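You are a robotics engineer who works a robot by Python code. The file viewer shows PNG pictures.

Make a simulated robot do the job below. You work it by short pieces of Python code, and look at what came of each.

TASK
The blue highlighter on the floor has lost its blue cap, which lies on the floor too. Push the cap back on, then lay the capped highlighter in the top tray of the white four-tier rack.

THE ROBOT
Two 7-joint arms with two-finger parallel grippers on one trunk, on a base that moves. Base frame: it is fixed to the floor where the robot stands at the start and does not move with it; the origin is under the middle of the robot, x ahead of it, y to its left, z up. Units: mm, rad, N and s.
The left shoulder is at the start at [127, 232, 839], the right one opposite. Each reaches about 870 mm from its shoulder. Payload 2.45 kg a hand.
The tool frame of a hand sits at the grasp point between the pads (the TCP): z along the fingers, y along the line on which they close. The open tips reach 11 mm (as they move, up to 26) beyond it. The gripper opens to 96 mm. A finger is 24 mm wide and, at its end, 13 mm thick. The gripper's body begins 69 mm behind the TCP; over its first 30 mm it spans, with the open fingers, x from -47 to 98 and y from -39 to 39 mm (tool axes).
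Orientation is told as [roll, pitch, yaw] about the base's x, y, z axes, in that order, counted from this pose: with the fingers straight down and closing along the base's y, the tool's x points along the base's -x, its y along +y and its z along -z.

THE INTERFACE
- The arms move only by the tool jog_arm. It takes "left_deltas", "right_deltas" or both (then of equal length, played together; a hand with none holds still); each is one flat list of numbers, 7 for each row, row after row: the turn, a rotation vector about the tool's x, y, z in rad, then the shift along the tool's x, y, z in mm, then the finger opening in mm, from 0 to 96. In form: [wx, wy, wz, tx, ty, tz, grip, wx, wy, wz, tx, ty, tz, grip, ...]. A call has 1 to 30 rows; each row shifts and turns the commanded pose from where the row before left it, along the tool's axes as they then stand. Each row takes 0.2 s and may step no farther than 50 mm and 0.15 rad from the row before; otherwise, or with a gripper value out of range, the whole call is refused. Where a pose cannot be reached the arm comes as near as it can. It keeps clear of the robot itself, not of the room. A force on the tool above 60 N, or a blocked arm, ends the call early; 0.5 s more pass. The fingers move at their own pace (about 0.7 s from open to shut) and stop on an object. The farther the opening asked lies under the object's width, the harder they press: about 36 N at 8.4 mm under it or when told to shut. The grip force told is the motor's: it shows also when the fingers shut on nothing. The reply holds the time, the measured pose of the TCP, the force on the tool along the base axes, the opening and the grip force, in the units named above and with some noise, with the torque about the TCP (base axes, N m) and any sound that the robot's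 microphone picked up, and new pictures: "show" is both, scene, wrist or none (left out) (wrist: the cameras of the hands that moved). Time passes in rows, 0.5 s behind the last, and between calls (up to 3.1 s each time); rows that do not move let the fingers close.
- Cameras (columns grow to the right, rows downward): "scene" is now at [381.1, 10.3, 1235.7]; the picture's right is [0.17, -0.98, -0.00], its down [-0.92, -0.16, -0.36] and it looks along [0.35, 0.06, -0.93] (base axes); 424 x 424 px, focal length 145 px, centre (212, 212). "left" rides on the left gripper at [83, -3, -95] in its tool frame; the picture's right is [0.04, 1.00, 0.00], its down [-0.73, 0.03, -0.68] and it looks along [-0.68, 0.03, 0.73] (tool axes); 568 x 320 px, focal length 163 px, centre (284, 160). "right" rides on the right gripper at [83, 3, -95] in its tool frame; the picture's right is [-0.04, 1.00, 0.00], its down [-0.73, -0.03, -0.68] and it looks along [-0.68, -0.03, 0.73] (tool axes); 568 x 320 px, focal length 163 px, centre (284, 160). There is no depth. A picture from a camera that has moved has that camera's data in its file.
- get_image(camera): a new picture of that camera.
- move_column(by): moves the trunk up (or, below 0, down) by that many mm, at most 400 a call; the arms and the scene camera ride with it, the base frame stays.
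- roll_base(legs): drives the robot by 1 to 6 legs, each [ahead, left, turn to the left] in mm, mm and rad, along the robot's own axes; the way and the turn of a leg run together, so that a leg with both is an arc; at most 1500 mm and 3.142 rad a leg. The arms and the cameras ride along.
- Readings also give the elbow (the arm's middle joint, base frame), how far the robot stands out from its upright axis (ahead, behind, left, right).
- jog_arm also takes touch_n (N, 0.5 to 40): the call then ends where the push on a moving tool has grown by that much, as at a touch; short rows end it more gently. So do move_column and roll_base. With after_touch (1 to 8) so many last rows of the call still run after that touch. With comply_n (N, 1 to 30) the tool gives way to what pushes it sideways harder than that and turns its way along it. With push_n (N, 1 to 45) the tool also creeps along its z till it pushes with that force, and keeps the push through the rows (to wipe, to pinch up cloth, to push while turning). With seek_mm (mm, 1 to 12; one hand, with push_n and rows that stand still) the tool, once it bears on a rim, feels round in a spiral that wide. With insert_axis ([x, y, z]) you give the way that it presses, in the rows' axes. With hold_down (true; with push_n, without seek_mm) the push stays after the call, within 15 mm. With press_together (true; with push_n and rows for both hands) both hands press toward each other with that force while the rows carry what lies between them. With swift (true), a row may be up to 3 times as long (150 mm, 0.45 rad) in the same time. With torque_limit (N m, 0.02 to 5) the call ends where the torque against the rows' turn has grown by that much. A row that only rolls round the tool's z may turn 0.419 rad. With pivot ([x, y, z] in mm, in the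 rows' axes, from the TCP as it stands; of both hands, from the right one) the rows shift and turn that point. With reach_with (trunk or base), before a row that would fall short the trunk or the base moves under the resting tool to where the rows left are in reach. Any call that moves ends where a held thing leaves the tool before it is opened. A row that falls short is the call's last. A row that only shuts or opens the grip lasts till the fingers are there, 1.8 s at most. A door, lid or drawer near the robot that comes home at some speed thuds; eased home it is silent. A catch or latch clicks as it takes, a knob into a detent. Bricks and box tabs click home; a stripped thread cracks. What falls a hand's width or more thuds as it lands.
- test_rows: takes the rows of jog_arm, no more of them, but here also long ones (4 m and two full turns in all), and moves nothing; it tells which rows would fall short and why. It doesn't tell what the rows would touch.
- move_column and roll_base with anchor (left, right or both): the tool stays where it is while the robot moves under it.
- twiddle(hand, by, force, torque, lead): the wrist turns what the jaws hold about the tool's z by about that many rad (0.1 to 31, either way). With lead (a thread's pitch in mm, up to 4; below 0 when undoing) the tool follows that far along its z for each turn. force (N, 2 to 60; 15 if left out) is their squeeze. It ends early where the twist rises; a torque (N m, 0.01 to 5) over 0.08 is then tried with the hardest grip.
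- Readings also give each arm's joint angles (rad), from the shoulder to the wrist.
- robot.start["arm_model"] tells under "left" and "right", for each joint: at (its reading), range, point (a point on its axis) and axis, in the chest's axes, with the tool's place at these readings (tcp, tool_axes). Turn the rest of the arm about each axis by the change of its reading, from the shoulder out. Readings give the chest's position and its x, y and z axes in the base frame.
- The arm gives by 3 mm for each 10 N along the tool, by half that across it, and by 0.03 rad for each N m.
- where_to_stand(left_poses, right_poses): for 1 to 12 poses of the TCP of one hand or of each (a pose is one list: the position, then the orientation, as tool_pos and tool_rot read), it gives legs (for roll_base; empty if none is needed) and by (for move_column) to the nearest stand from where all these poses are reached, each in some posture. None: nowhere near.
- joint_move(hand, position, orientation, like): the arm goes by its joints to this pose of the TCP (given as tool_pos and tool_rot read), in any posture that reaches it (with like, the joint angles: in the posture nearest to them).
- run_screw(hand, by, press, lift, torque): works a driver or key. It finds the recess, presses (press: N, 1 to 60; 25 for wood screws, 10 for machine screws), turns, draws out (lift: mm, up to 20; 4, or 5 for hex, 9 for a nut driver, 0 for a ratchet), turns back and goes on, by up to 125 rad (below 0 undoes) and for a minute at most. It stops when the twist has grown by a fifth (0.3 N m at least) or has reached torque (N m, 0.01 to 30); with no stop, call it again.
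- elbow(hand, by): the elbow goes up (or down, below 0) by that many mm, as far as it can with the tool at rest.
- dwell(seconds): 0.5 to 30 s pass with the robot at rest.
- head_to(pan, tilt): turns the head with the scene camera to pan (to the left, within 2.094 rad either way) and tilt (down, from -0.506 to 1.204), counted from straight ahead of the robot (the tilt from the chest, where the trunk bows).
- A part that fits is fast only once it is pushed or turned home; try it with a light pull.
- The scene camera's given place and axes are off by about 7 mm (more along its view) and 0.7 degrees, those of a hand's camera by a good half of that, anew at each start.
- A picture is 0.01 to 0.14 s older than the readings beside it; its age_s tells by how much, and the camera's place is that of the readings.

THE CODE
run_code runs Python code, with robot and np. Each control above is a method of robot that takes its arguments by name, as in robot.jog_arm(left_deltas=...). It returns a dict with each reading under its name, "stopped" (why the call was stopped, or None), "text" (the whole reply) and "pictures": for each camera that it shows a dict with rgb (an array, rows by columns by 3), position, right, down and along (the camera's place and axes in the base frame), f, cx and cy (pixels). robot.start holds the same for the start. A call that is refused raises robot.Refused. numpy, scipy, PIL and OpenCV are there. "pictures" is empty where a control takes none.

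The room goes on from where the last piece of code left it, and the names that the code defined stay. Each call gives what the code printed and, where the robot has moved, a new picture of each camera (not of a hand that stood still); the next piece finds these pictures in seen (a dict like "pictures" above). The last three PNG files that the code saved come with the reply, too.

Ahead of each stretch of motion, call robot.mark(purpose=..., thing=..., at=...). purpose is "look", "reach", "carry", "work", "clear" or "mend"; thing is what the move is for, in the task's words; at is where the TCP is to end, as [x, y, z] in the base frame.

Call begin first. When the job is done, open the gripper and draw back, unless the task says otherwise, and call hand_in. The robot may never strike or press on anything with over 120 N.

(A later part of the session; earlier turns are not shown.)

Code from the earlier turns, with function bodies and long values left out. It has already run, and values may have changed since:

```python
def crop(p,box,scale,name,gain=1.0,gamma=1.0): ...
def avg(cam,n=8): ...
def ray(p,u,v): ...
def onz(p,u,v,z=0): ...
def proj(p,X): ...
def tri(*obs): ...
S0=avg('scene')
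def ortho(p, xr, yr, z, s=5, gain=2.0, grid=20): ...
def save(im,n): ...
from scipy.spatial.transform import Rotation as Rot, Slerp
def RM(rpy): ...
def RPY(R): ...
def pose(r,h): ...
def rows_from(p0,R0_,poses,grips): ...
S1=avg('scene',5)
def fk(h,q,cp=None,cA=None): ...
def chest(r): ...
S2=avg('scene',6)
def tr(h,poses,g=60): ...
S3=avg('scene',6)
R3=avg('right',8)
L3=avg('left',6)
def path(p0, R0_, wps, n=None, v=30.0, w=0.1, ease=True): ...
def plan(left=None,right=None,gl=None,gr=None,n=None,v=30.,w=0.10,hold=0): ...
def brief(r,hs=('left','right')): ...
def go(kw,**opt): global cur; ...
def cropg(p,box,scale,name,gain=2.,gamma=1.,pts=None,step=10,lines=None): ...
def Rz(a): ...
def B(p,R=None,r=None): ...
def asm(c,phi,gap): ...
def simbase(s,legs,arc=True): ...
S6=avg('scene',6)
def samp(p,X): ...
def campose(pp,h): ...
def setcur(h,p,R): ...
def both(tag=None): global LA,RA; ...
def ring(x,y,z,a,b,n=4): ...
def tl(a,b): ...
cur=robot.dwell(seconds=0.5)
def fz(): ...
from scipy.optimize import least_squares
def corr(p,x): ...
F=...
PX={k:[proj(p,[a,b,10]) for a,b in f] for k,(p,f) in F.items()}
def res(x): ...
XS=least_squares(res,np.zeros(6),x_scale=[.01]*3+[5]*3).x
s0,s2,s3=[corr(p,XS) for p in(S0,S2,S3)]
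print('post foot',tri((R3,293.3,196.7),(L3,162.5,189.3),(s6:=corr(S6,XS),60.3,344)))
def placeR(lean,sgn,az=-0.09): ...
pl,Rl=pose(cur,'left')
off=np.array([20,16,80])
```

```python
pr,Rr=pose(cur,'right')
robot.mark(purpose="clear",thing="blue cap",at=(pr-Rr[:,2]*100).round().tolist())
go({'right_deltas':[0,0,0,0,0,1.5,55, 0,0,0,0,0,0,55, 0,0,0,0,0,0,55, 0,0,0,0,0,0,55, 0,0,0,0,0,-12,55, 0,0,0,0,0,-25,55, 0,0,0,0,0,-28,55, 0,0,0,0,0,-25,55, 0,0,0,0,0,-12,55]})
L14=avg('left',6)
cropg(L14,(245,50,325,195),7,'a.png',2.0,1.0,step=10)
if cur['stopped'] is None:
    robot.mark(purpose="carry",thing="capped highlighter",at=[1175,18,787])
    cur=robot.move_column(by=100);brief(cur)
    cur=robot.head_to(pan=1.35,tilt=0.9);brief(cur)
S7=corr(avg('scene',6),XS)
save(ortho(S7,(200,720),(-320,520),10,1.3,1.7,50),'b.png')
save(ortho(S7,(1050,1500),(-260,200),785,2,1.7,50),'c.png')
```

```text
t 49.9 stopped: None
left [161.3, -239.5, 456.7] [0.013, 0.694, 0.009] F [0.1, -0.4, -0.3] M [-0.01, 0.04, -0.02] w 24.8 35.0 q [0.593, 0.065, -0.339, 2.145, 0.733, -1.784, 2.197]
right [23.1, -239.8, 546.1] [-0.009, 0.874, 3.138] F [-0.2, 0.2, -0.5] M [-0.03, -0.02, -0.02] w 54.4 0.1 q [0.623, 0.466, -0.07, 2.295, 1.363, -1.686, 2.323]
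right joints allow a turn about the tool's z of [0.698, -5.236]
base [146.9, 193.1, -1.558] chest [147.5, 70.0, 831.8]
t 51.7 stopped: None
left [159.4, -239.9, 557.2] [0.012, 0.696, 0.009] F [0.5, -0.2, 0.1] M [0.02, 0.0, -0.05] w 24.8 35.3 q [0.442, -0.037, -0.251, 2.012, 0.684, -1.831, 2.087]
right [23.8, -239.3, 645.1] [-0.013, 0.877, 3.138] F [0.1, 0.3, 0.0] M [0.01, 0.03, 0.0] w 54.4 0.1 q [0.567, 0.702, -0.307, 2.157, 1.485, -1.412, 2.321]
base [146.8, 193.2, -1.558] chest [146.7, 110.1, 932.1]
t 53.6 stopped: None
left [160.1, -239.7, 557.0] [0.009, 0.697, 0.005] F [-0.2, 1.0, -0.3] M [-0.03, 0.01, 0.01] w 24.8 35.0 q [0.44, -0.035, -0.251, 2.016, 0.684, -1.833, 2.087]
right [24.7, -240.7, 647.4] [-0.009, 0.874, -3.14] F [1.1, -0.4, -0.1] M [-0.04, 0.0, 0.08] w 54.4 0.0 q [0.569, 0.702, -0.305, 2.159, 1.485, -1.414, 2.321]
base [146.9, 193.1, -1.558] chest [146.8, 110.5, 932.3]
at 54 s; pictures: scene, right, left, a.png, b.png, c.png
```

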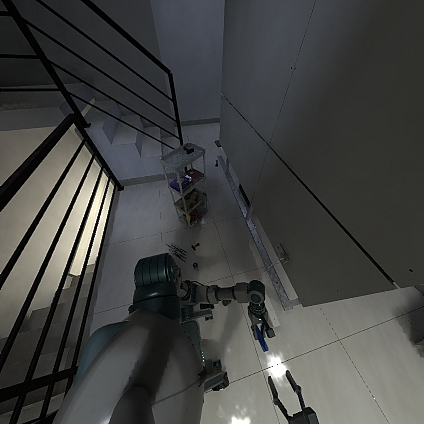

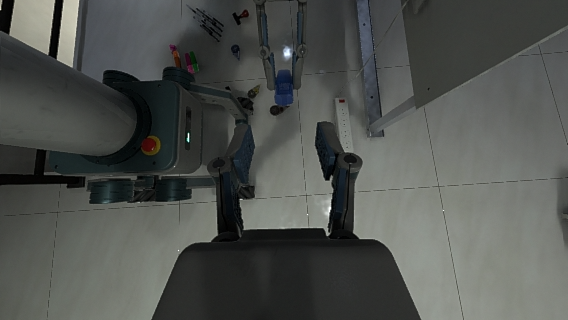

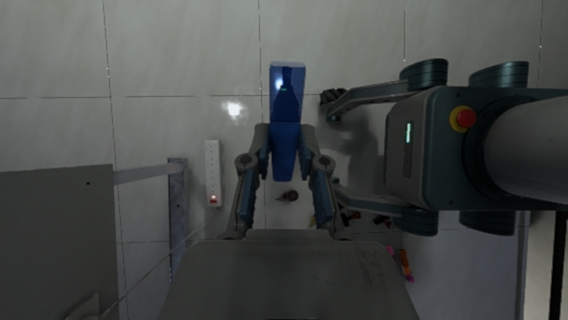

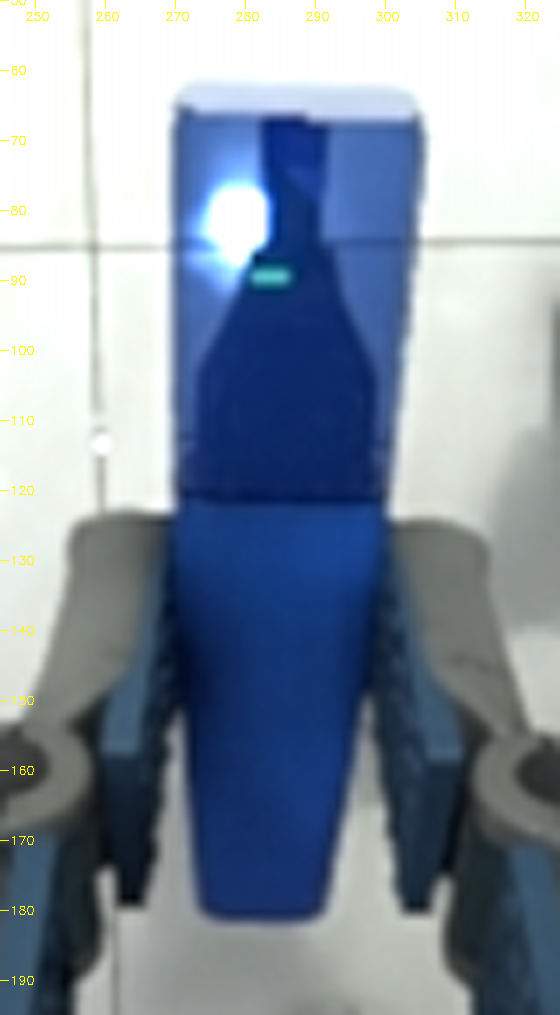

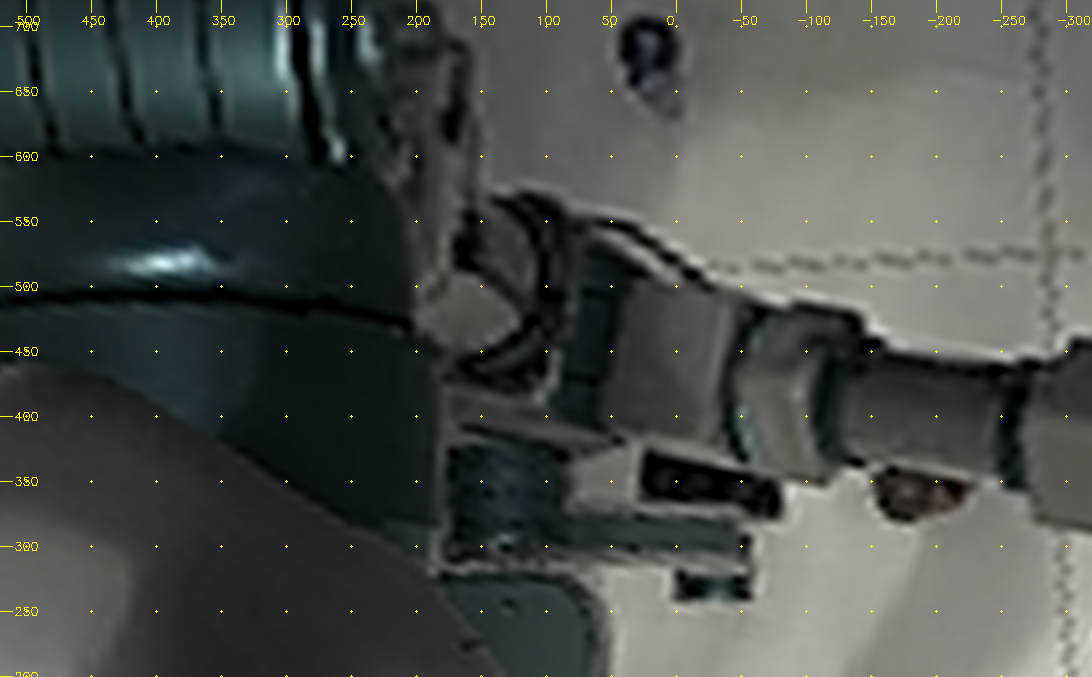

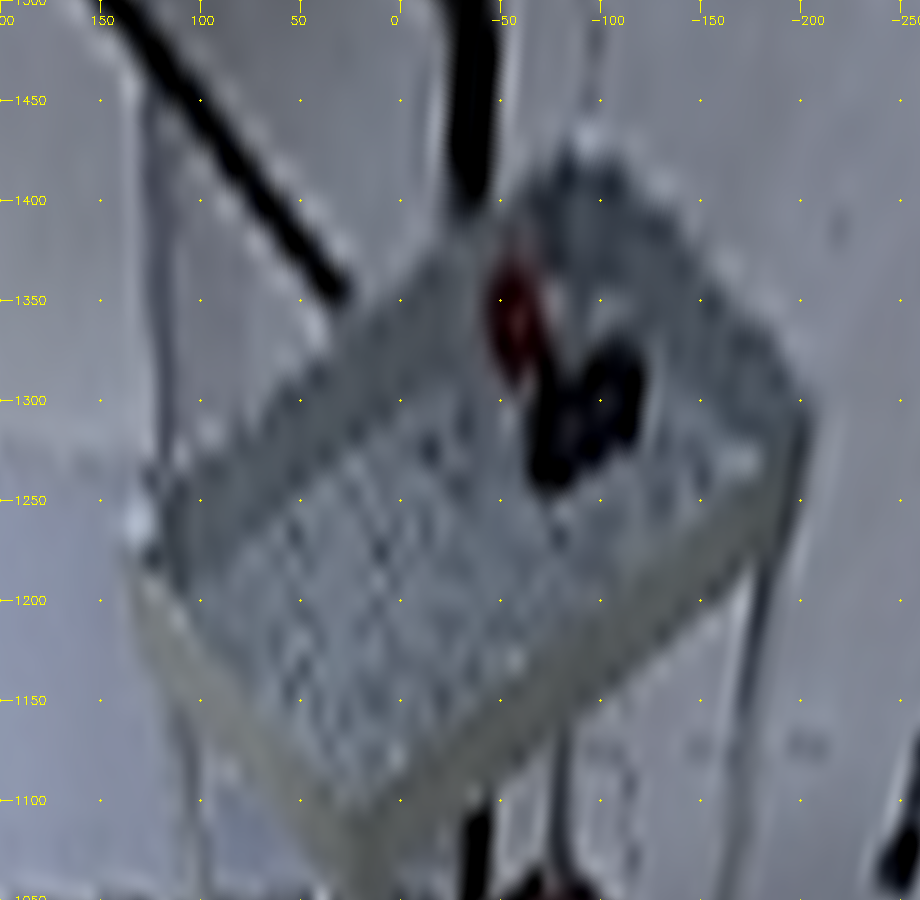

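```python
cur=robot.roll_base(legs=[[18,19,0]]);brief(cur)
pl,Rl=pose(cur,'left')
print(fk('left',cur['left_joint angles'],*chest(cur))[2][1])
for lean in(0.56,0.59,0.62,0.65):
    Rp=placeR(lean,-1);pp=np.array([1186,18,767])-Rp[:,2]*21
    sl=Slerp([0,1],Rot.from_matrix([Rl,Rp]))
    wps=[([600,-350,730],sl(0.45).as_matrix()),([950,-190,850],sl(0.85).as_matrix()),(pp+[-8,0,62],Rp)]
    print(lean,pp,tr('left',wps+[(pp,Rp)],13)[:170])
```

```text
t 54.7 stopped: None
left [178.8, -259.0, 557.9] [0.008, 0.696, 0.008] F [0.2, 0.4, 0.4] M [0.0, -0.01, 0.0] w 24.8 34.9 q [0.442, -0.037, -0.253, 2.016, 0.684, -1.833, 2.089]
right [41.5, -259.8, 646.4] [-0.009, 0.876, -3.14] F [-0.4, 0.6, -1.6] M [0.0, 0.01, -0.01] w 54.4 0.0 q [0.569, 0.702, -0.305, 2.157, 1.485, -1.414, 2.321]
base [166.1, 176.1, -1.557] chest [162.7, 93.2, 930.7]
[395.246  82.872 924.844]
0.56 [1174.89    19.003  784.792] left hand would fall short: row 3, 4 (row 3: the arm is stretched; short by 9.0 mm and 0.0 rad; no clear posture reaches the last pose from here; it does with the base 71
0.59 [1174.364   19.05   784.45 ] every row is in reach
0.62 [1173.848   19.097  784.091] every row is in reach
0.65 [1173.343   19.142  783.718] every row is in reach
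at 55 s; pictures: scene, right, left
```

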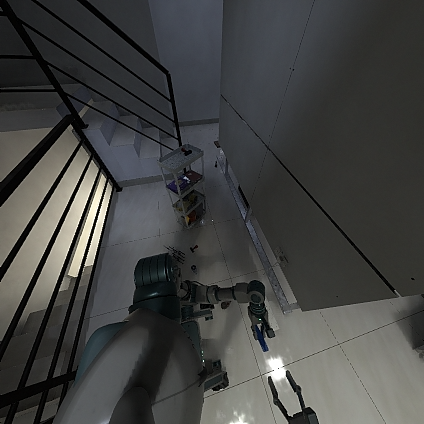

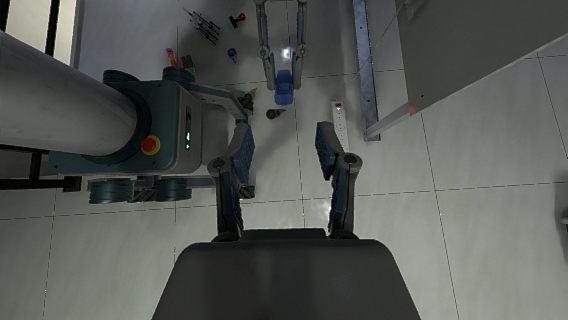

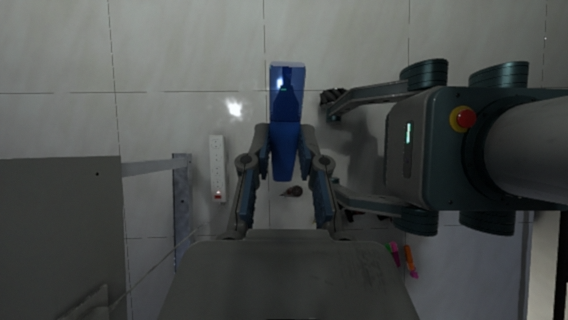

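```python
LEAN=0.62
Rp=placeR(LEAN,-1);pp=np.array([1186,19,767])-Rp[:,2]*21
sl=Slerp([0,1],Rot.from_matrix([Rl,Rp]))
wps=[([600,-330,735],sl(0.45).as_matrix()),([950,-180,850],sl(0.85).as_matrix()),(pp+[-5,0,55],Rp)]
kw=plan(left=wps,v=42,w=0.13)
print(len(kw['left_deltas'])//7)
if len(kw['left_deltas'])//7>30: kw=plan(left=wps,v=42,w=0.13,n=30)
a=np.reshape(kw['left_deltas'],(-1,7));print(np.linalg.norm(a[:,:3],axis=1).max(),np.linalg.norm(a[:,3:6],axis=1).max())
t=robot.test_rows(**kw)['text'];print(t)
if t.startswith('every'):
    robot.mark(purpose="carry",thing="capped highlighter",at=pp.round().tolist())
    go(kw)
    L15=avg('left',8);C15=cur
    crop(L15,(0,0,568,320),2.2,'a.png',1.8,0.9)
    save(ortho(L15,(1060,1400),(-180,170),785,2.8,1.7,20*2),'b.png')
    S8=corr(avg('scene',6),XS)
    cropg(S8,(140,110,230,200),10,'c.png',2.0)
```

```text
29
0.07791742187856346 44.704454781144946
every row is in reach
t 61.1 stopped: None
left [1171.2, 18.9, 840.9] [-0.622, -0.001, 1.474] F [-0.9, -0.3, -0.9] M [-0.01, 0.0, 0.04] w 24.8 35.1 q [0.223, 1.499, 1.278, 0.463, 0.417, -1.295, 1.655]
right [45.5, -258.6, 646.7] [-0.01, 0.875, -3.14] F [-0.8, -0.2, 0.7] M [-0.01, 0.03, 0.0] w 54.4 0.1 q [0.567, 0.703, -0.302, 2.154, 1.491, -1.414, 2.316]
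left joints allow a turn about the tool's z of [4.712, -1.222]
base [163.7, 174.0, -1.565] chest [169.0, 94.4, 932.1]
at 61 s; pictures: scene, left, a.png, b.png, c.png
```

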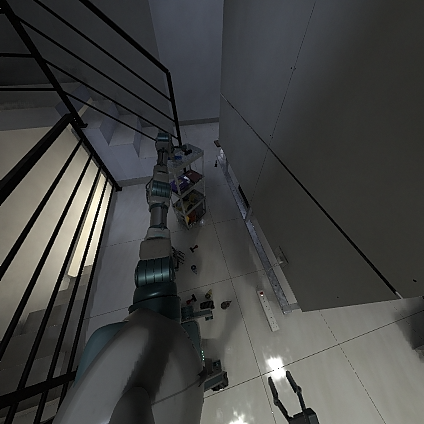

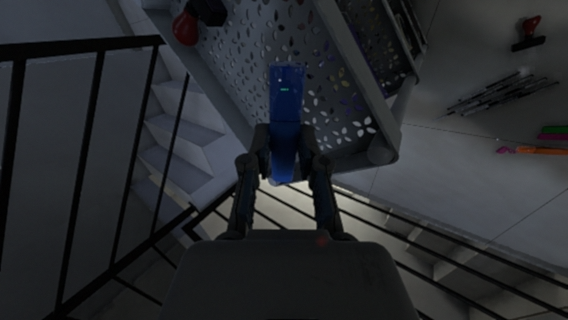

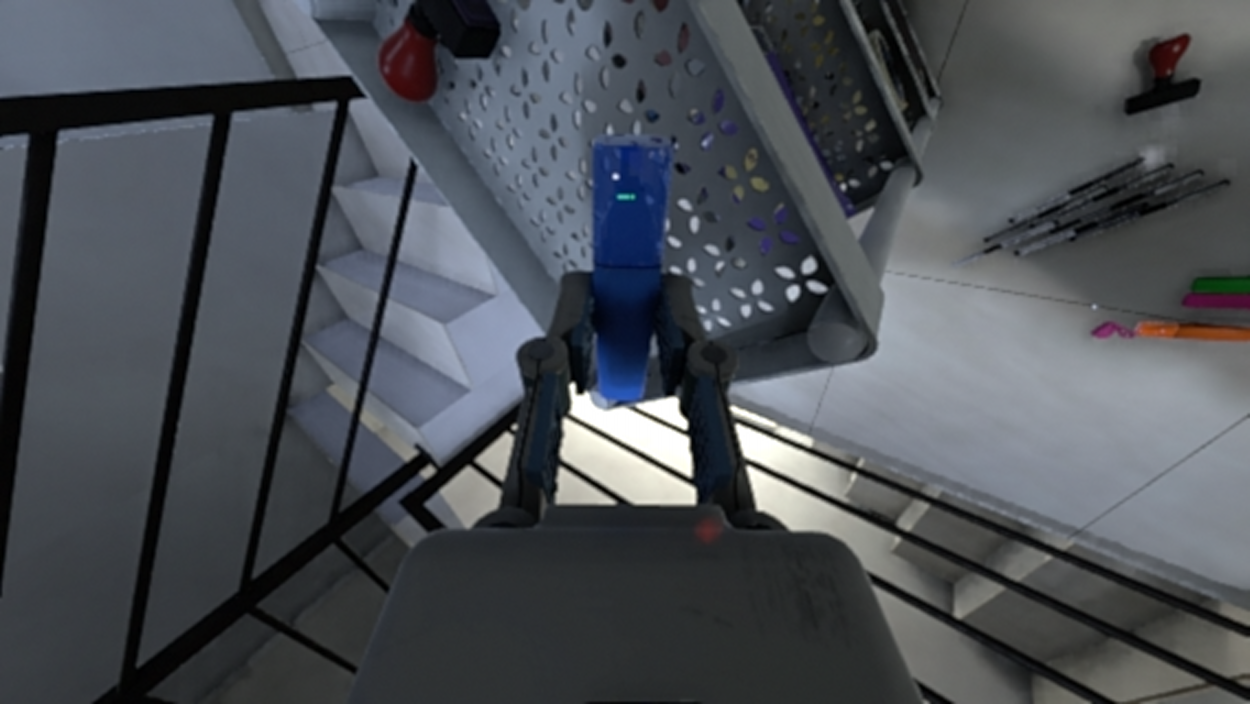

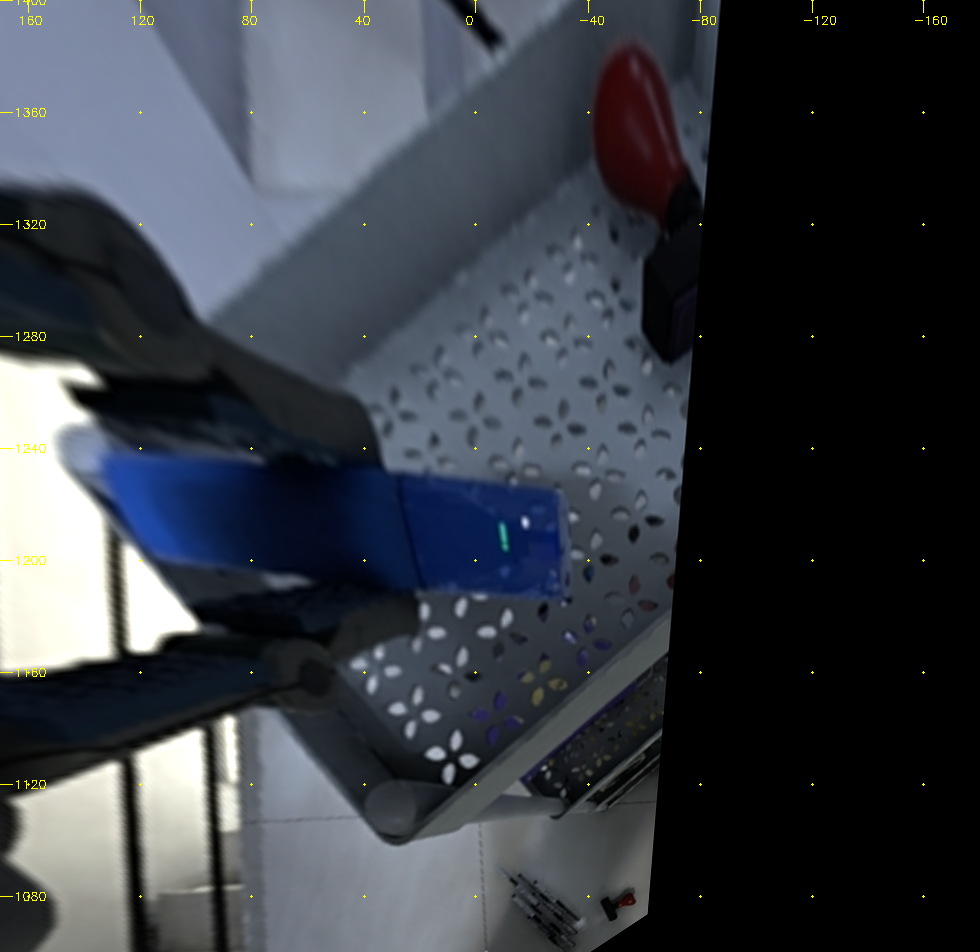

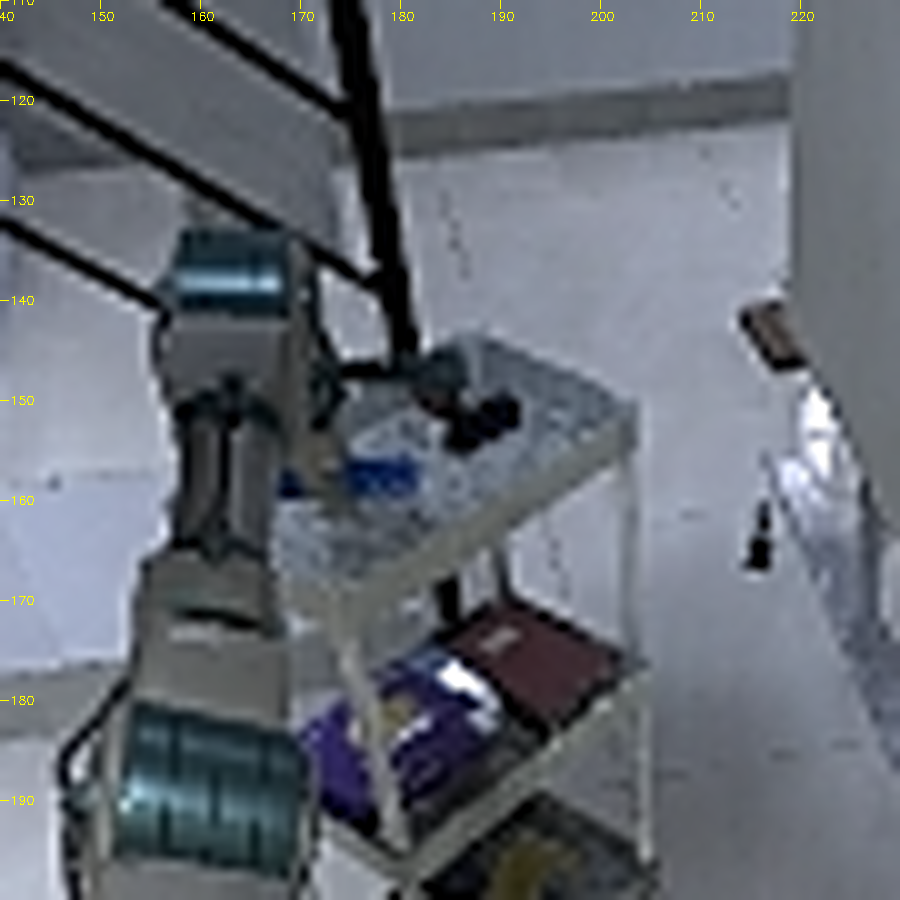

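```python
pl,Rl=pose(cur,'left')
pc,Rc=campose(L15,'left');print(pc)
tgt=np.array([1187,24,769])-Rl[:,2]*21;d=tgt-pc;print(tgt,d)
ps=[]
for f,z in zip((0.25,0.5,0.75,1,1,1,1,1,1,1),(-5,-10,-15,-20,-25,-30,-35,-40,-44,-47)):
    ps.append((pl+[d[0]*f,d[1]*f,z],Rl))
for i in range(1,11): ps.append((pl+[d[0],d[1],-47-1.5*i],Rl))
kw={'left_deltas':rows_from(pl,Rl,ps,[13]*len(ps))}
t=robot.test_rows(**kw)['text'];print(t)
if t.startswith('every'):
    robot.mark(purpose="carry",thing="capped highlighter",at=tgt.round().tolist())
    go(kw,touch_n=2.5)
    L16=avg('left',8)
    crop(L16,(130,0,500,260),3.2,'a.png',2.2,0.9)
```

```text
[1171.489   20.889  838.568]
[1174.82    25.166  786.067] [  3.33    4.277 -52.501]
every row is in reach
t 64.4 stopped: stopped in row 14 (left hand): the force on the tool changed by as much as was asked; the commanded pose now lies on the row's line, as far along as the tool got
left [1176.5, 23.1, 789.3] [-0.622, 0.001, 1.474] F [0.3, 0.0, -0.4] M [0.04, 0.02, 0.03] w 24.8 34.9 q [0.223, 1.429, 1.248, 0.454, 0.435, -1.213, 1.653]
right [45.4, -258.5, 646.7] [-0.01, 0.875, -3.14] F [0.5, -0.3, -0.3] M [-0.02, 0.01, -0.01] w 54.4 0.0 q [0.567, 0.703, -0.302, 2.154, 1.489, -1.414, 2.316]
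left joints allow a turn about the tool's z of [4.712, -1.396]
stopped in row 14 (left hand) the force on the tool changed by as much as was asked; the commanded pose now lies on the row's line, as far along as the tool got
base [163.7, 174.0, -1.565] chest [168.8, 94.5, 932.1]
at 64 s; pictures: scene, left, a.png
```

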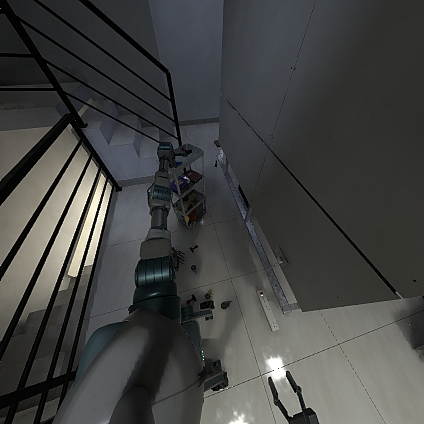

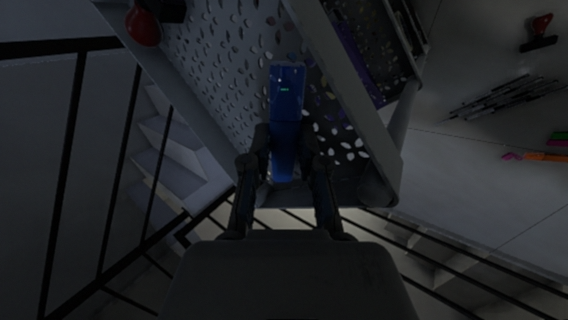

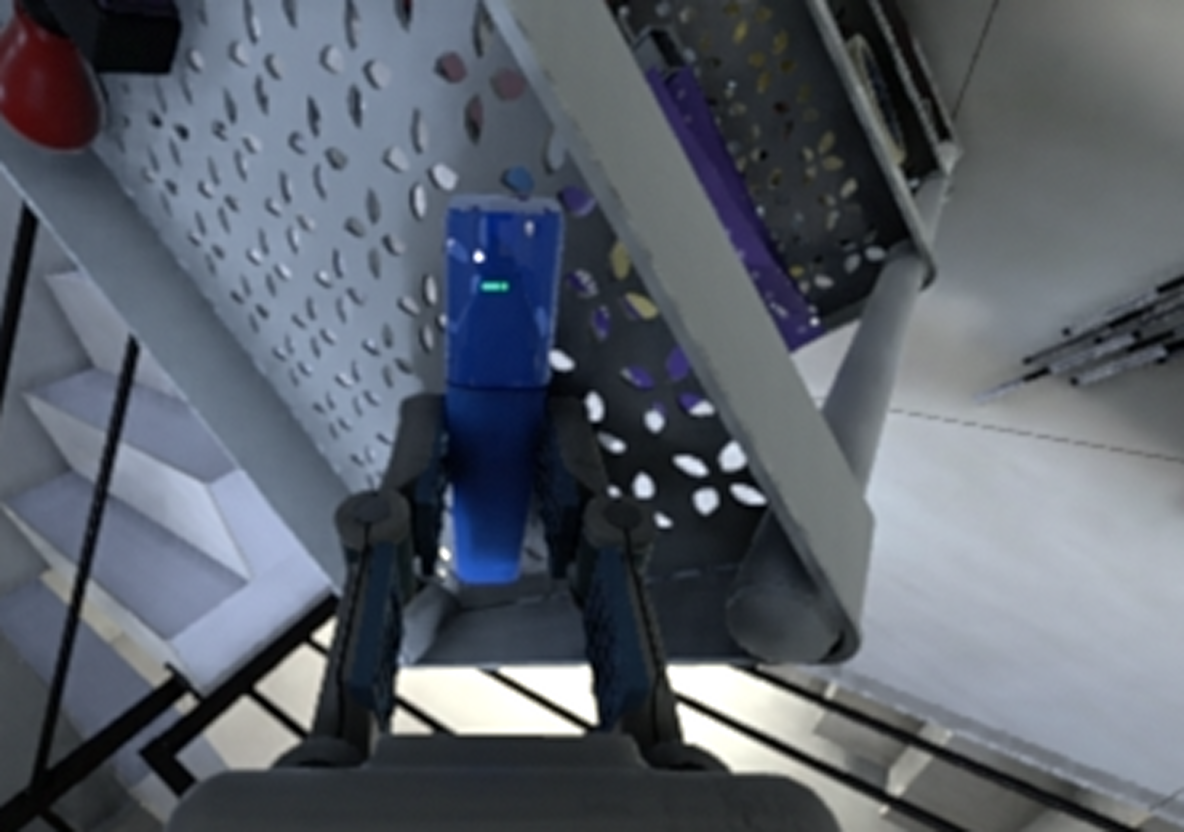

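```python
X,e=tri((L15,801/2.2,279/2.2),(L16,130+718/3.2,479/3.2));print('floor',X,e)
pc,Rc=campose(L16,'left');tip=pc+Rc@[0,24,24.5];print('lower tip',tip)
if tip[2]-X[2]<8:
    robot.mark(purpose="clear",thing="capped highlighter",at=[1050,15,930])
    go({'left_deltas':[0,0,0,0,-2.5,0,29, 0,0,0,0,-2.5,0,34, 0,0,0,0,-2,0,39, 0,0,0,0,0,0,39]})
    L17=avg('left',8)
    crop(L17,(130,0,500,260),3.2,'a.png',2.2,0.9)
```

```text
floor [1134.143   24.664  751.777] [0.2, 0.2]
lower tip [1170.931   25.292  754.652]
t 65.8 stopped: None
left [1182.5, 24.2, 792.7] [-0.618, -0.001, 1.475] F [-0.2, 0.2, 1.4] M [0.0, 0.02, 0.0] w 39.3 0.0 q [0.229, 1.559, 0.897, 0.223, 0.791, -1.089, 1.63]
right [45.5, -258.5, 647.0] [-0.01, 0.875, -3.14] F [0.0, -0.1, -0.7] M [-0.02, 0.01, -0.02] w 54.4 0.0 q [0.571, 0.703, -0.302, 2.157, 1.489, -1.415, 2.32]
left joints allow a turn about the tool's z of [4.538, -1.222]
base [163.7, 174.0, -1.565] chest [168.8, 93.4, 930.2]
at 66 s; pictures: scene, left, a.png
```

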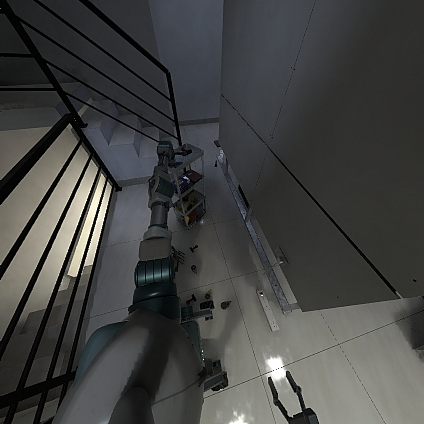

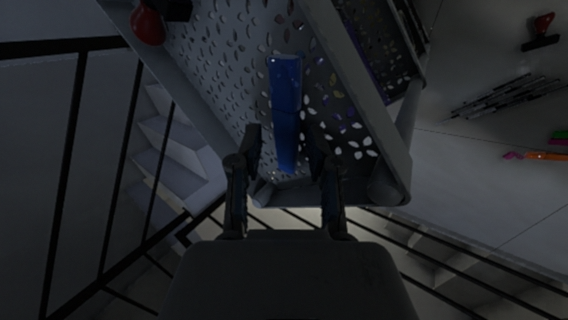

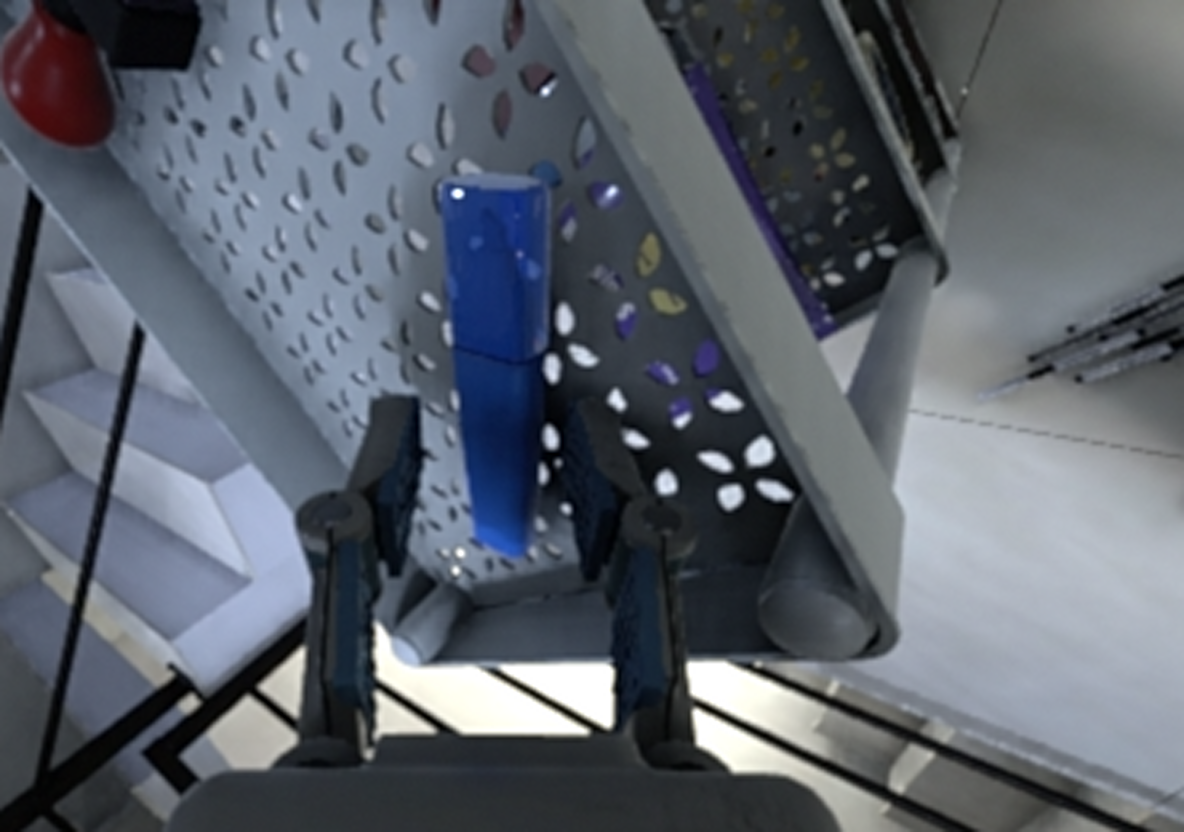

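```python
pl,Rl=pose(cur,'left')
robot.mark(purpose="clear",thing="capped highlighter",at=(pl-Rl[:,2]*170).round().tolist())
rows=[]
for dz,g in zip((10,20,28,30,30,26,18,8),(39,39,39,39,96,96,96,96)): rows+=[0,0,0,0,0,-dz,g]
t=robot.test_rows(left_deltas=rows)['text'];print(t)
if t.startswith('every'):
    go({'left_deltas':rows})
    L18=avg('left',8)
    crop(L18,(210,0,380,150),6,'a.png',2.4,0.9)
    S9=corr(avg('scene',6),XS)
    save(ortho(S9,(200,1000),(-320,520),10,1.2,1.9,100),'b.png')
    R18=avg('right',8)
    crop(R18,(130,0,330,140),6,'c.png',2.2,0.9)
```

```text
every row is in reach
t 68.4 stopped: None
left [1082.1, 33.4, 932.4] [-0.62, 0.001, 1.484] F [0.2, -0.3, 0.1] M [0.02, 0.01, -0.02] w 95.5 0.0 q [0.415, 1.333, 1.41, 1.145, 0.133, -1.847, 1.621]
right [45.4, -258.6, 646.8] [-0.01, 0.875, -3.14] F [0.4, -0.1, -0.1] M [-0.01, 0.02, 0.0] w 54.4 0.0 q [0.567, 0.702, -0.304, 2.154, 1.489, -1.414, 2.316]
left joints allow a turn about the tool's z of [4.887, -1.396]
base [163.7, 173.9, -1.565] chest [169.8, 94.5, 932.5]
at 68 s; pictures: scene, left, a.png, b.png, c.png
```

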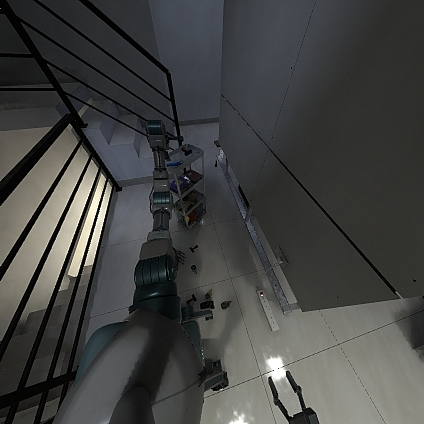

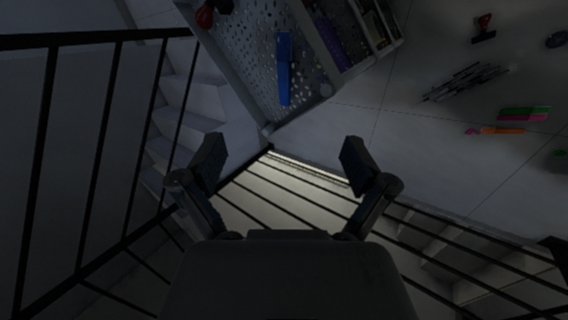

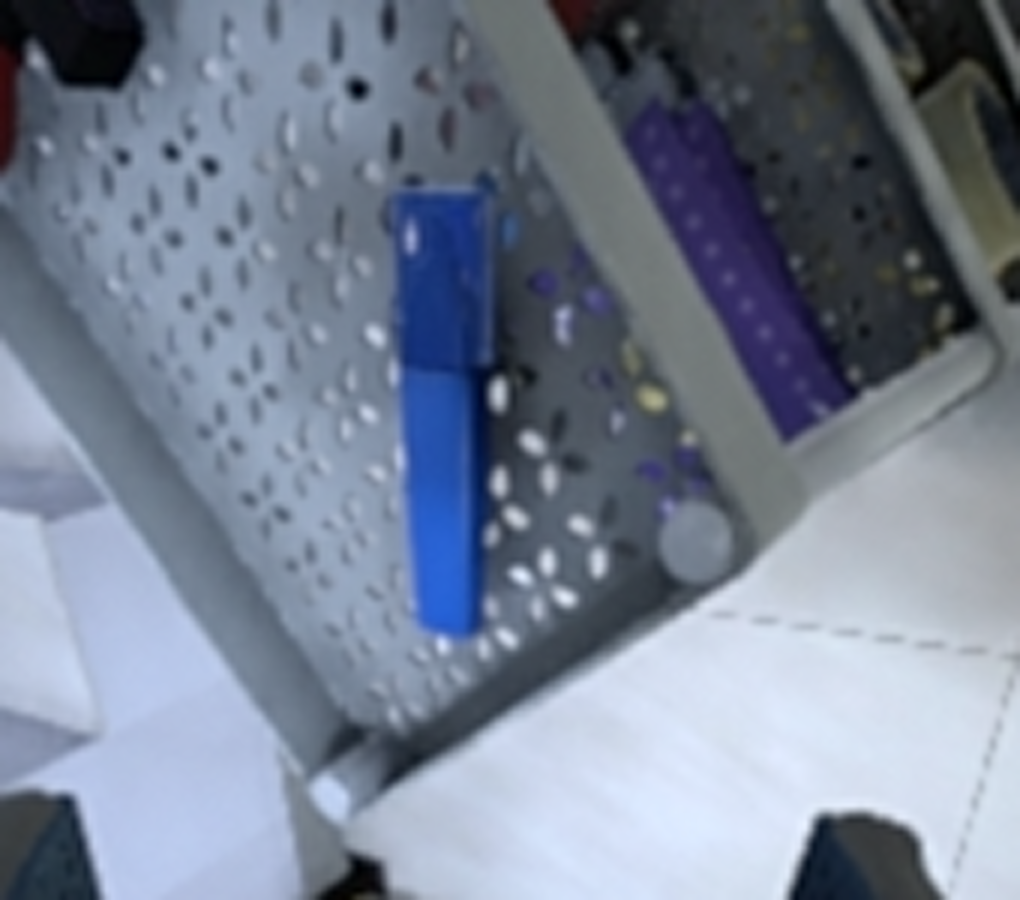

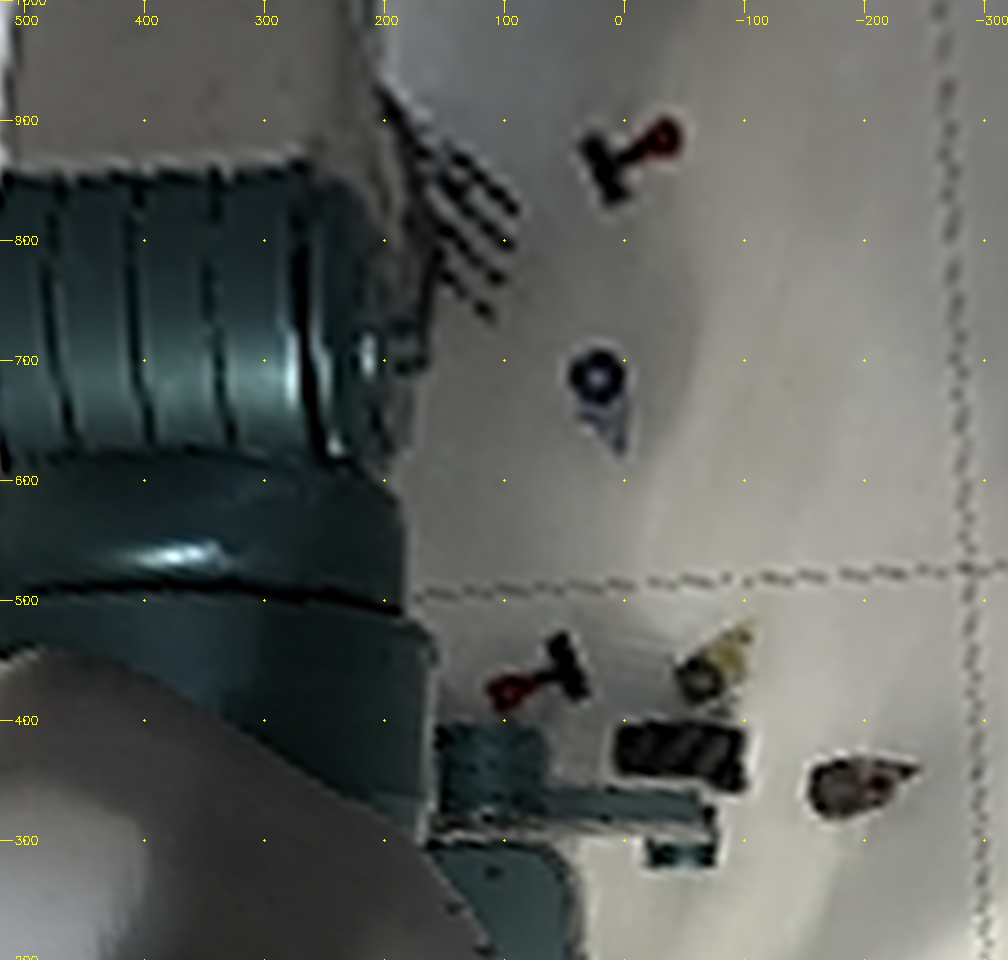

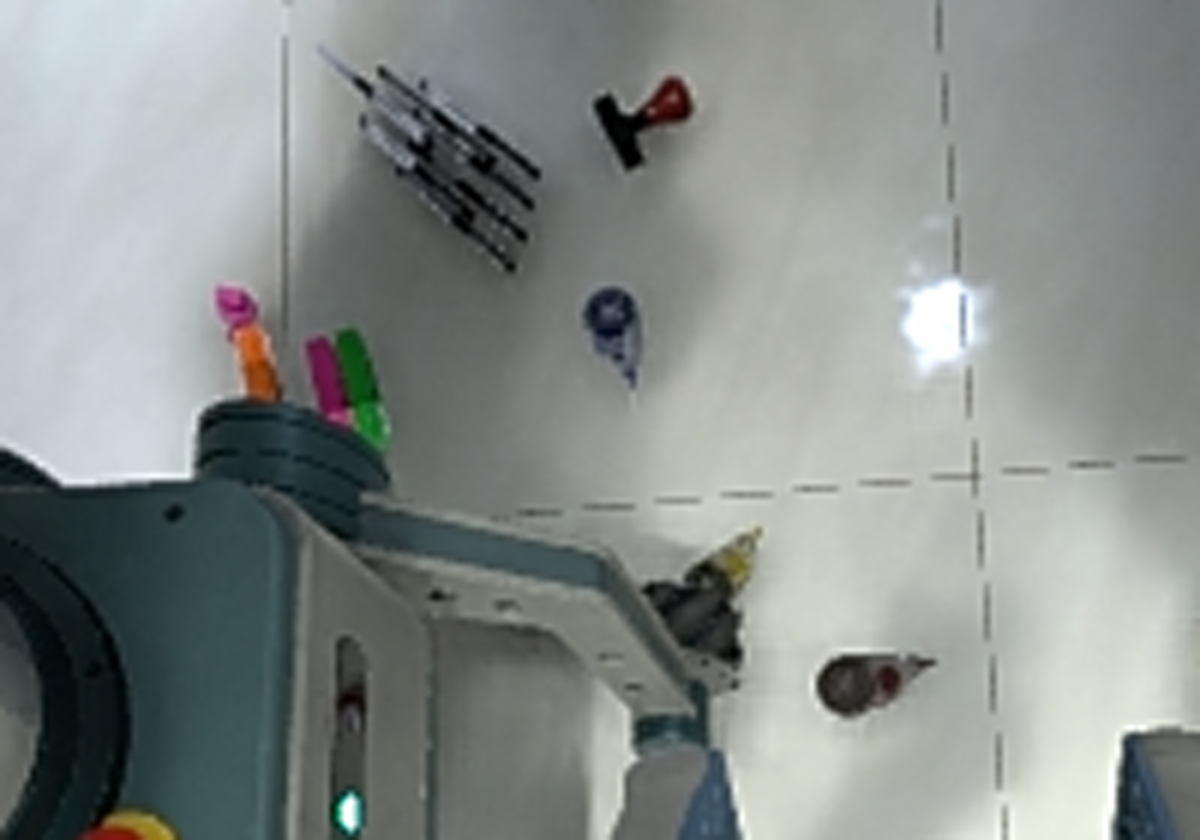

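Request:
hand_in()

```text
Handed in.
```

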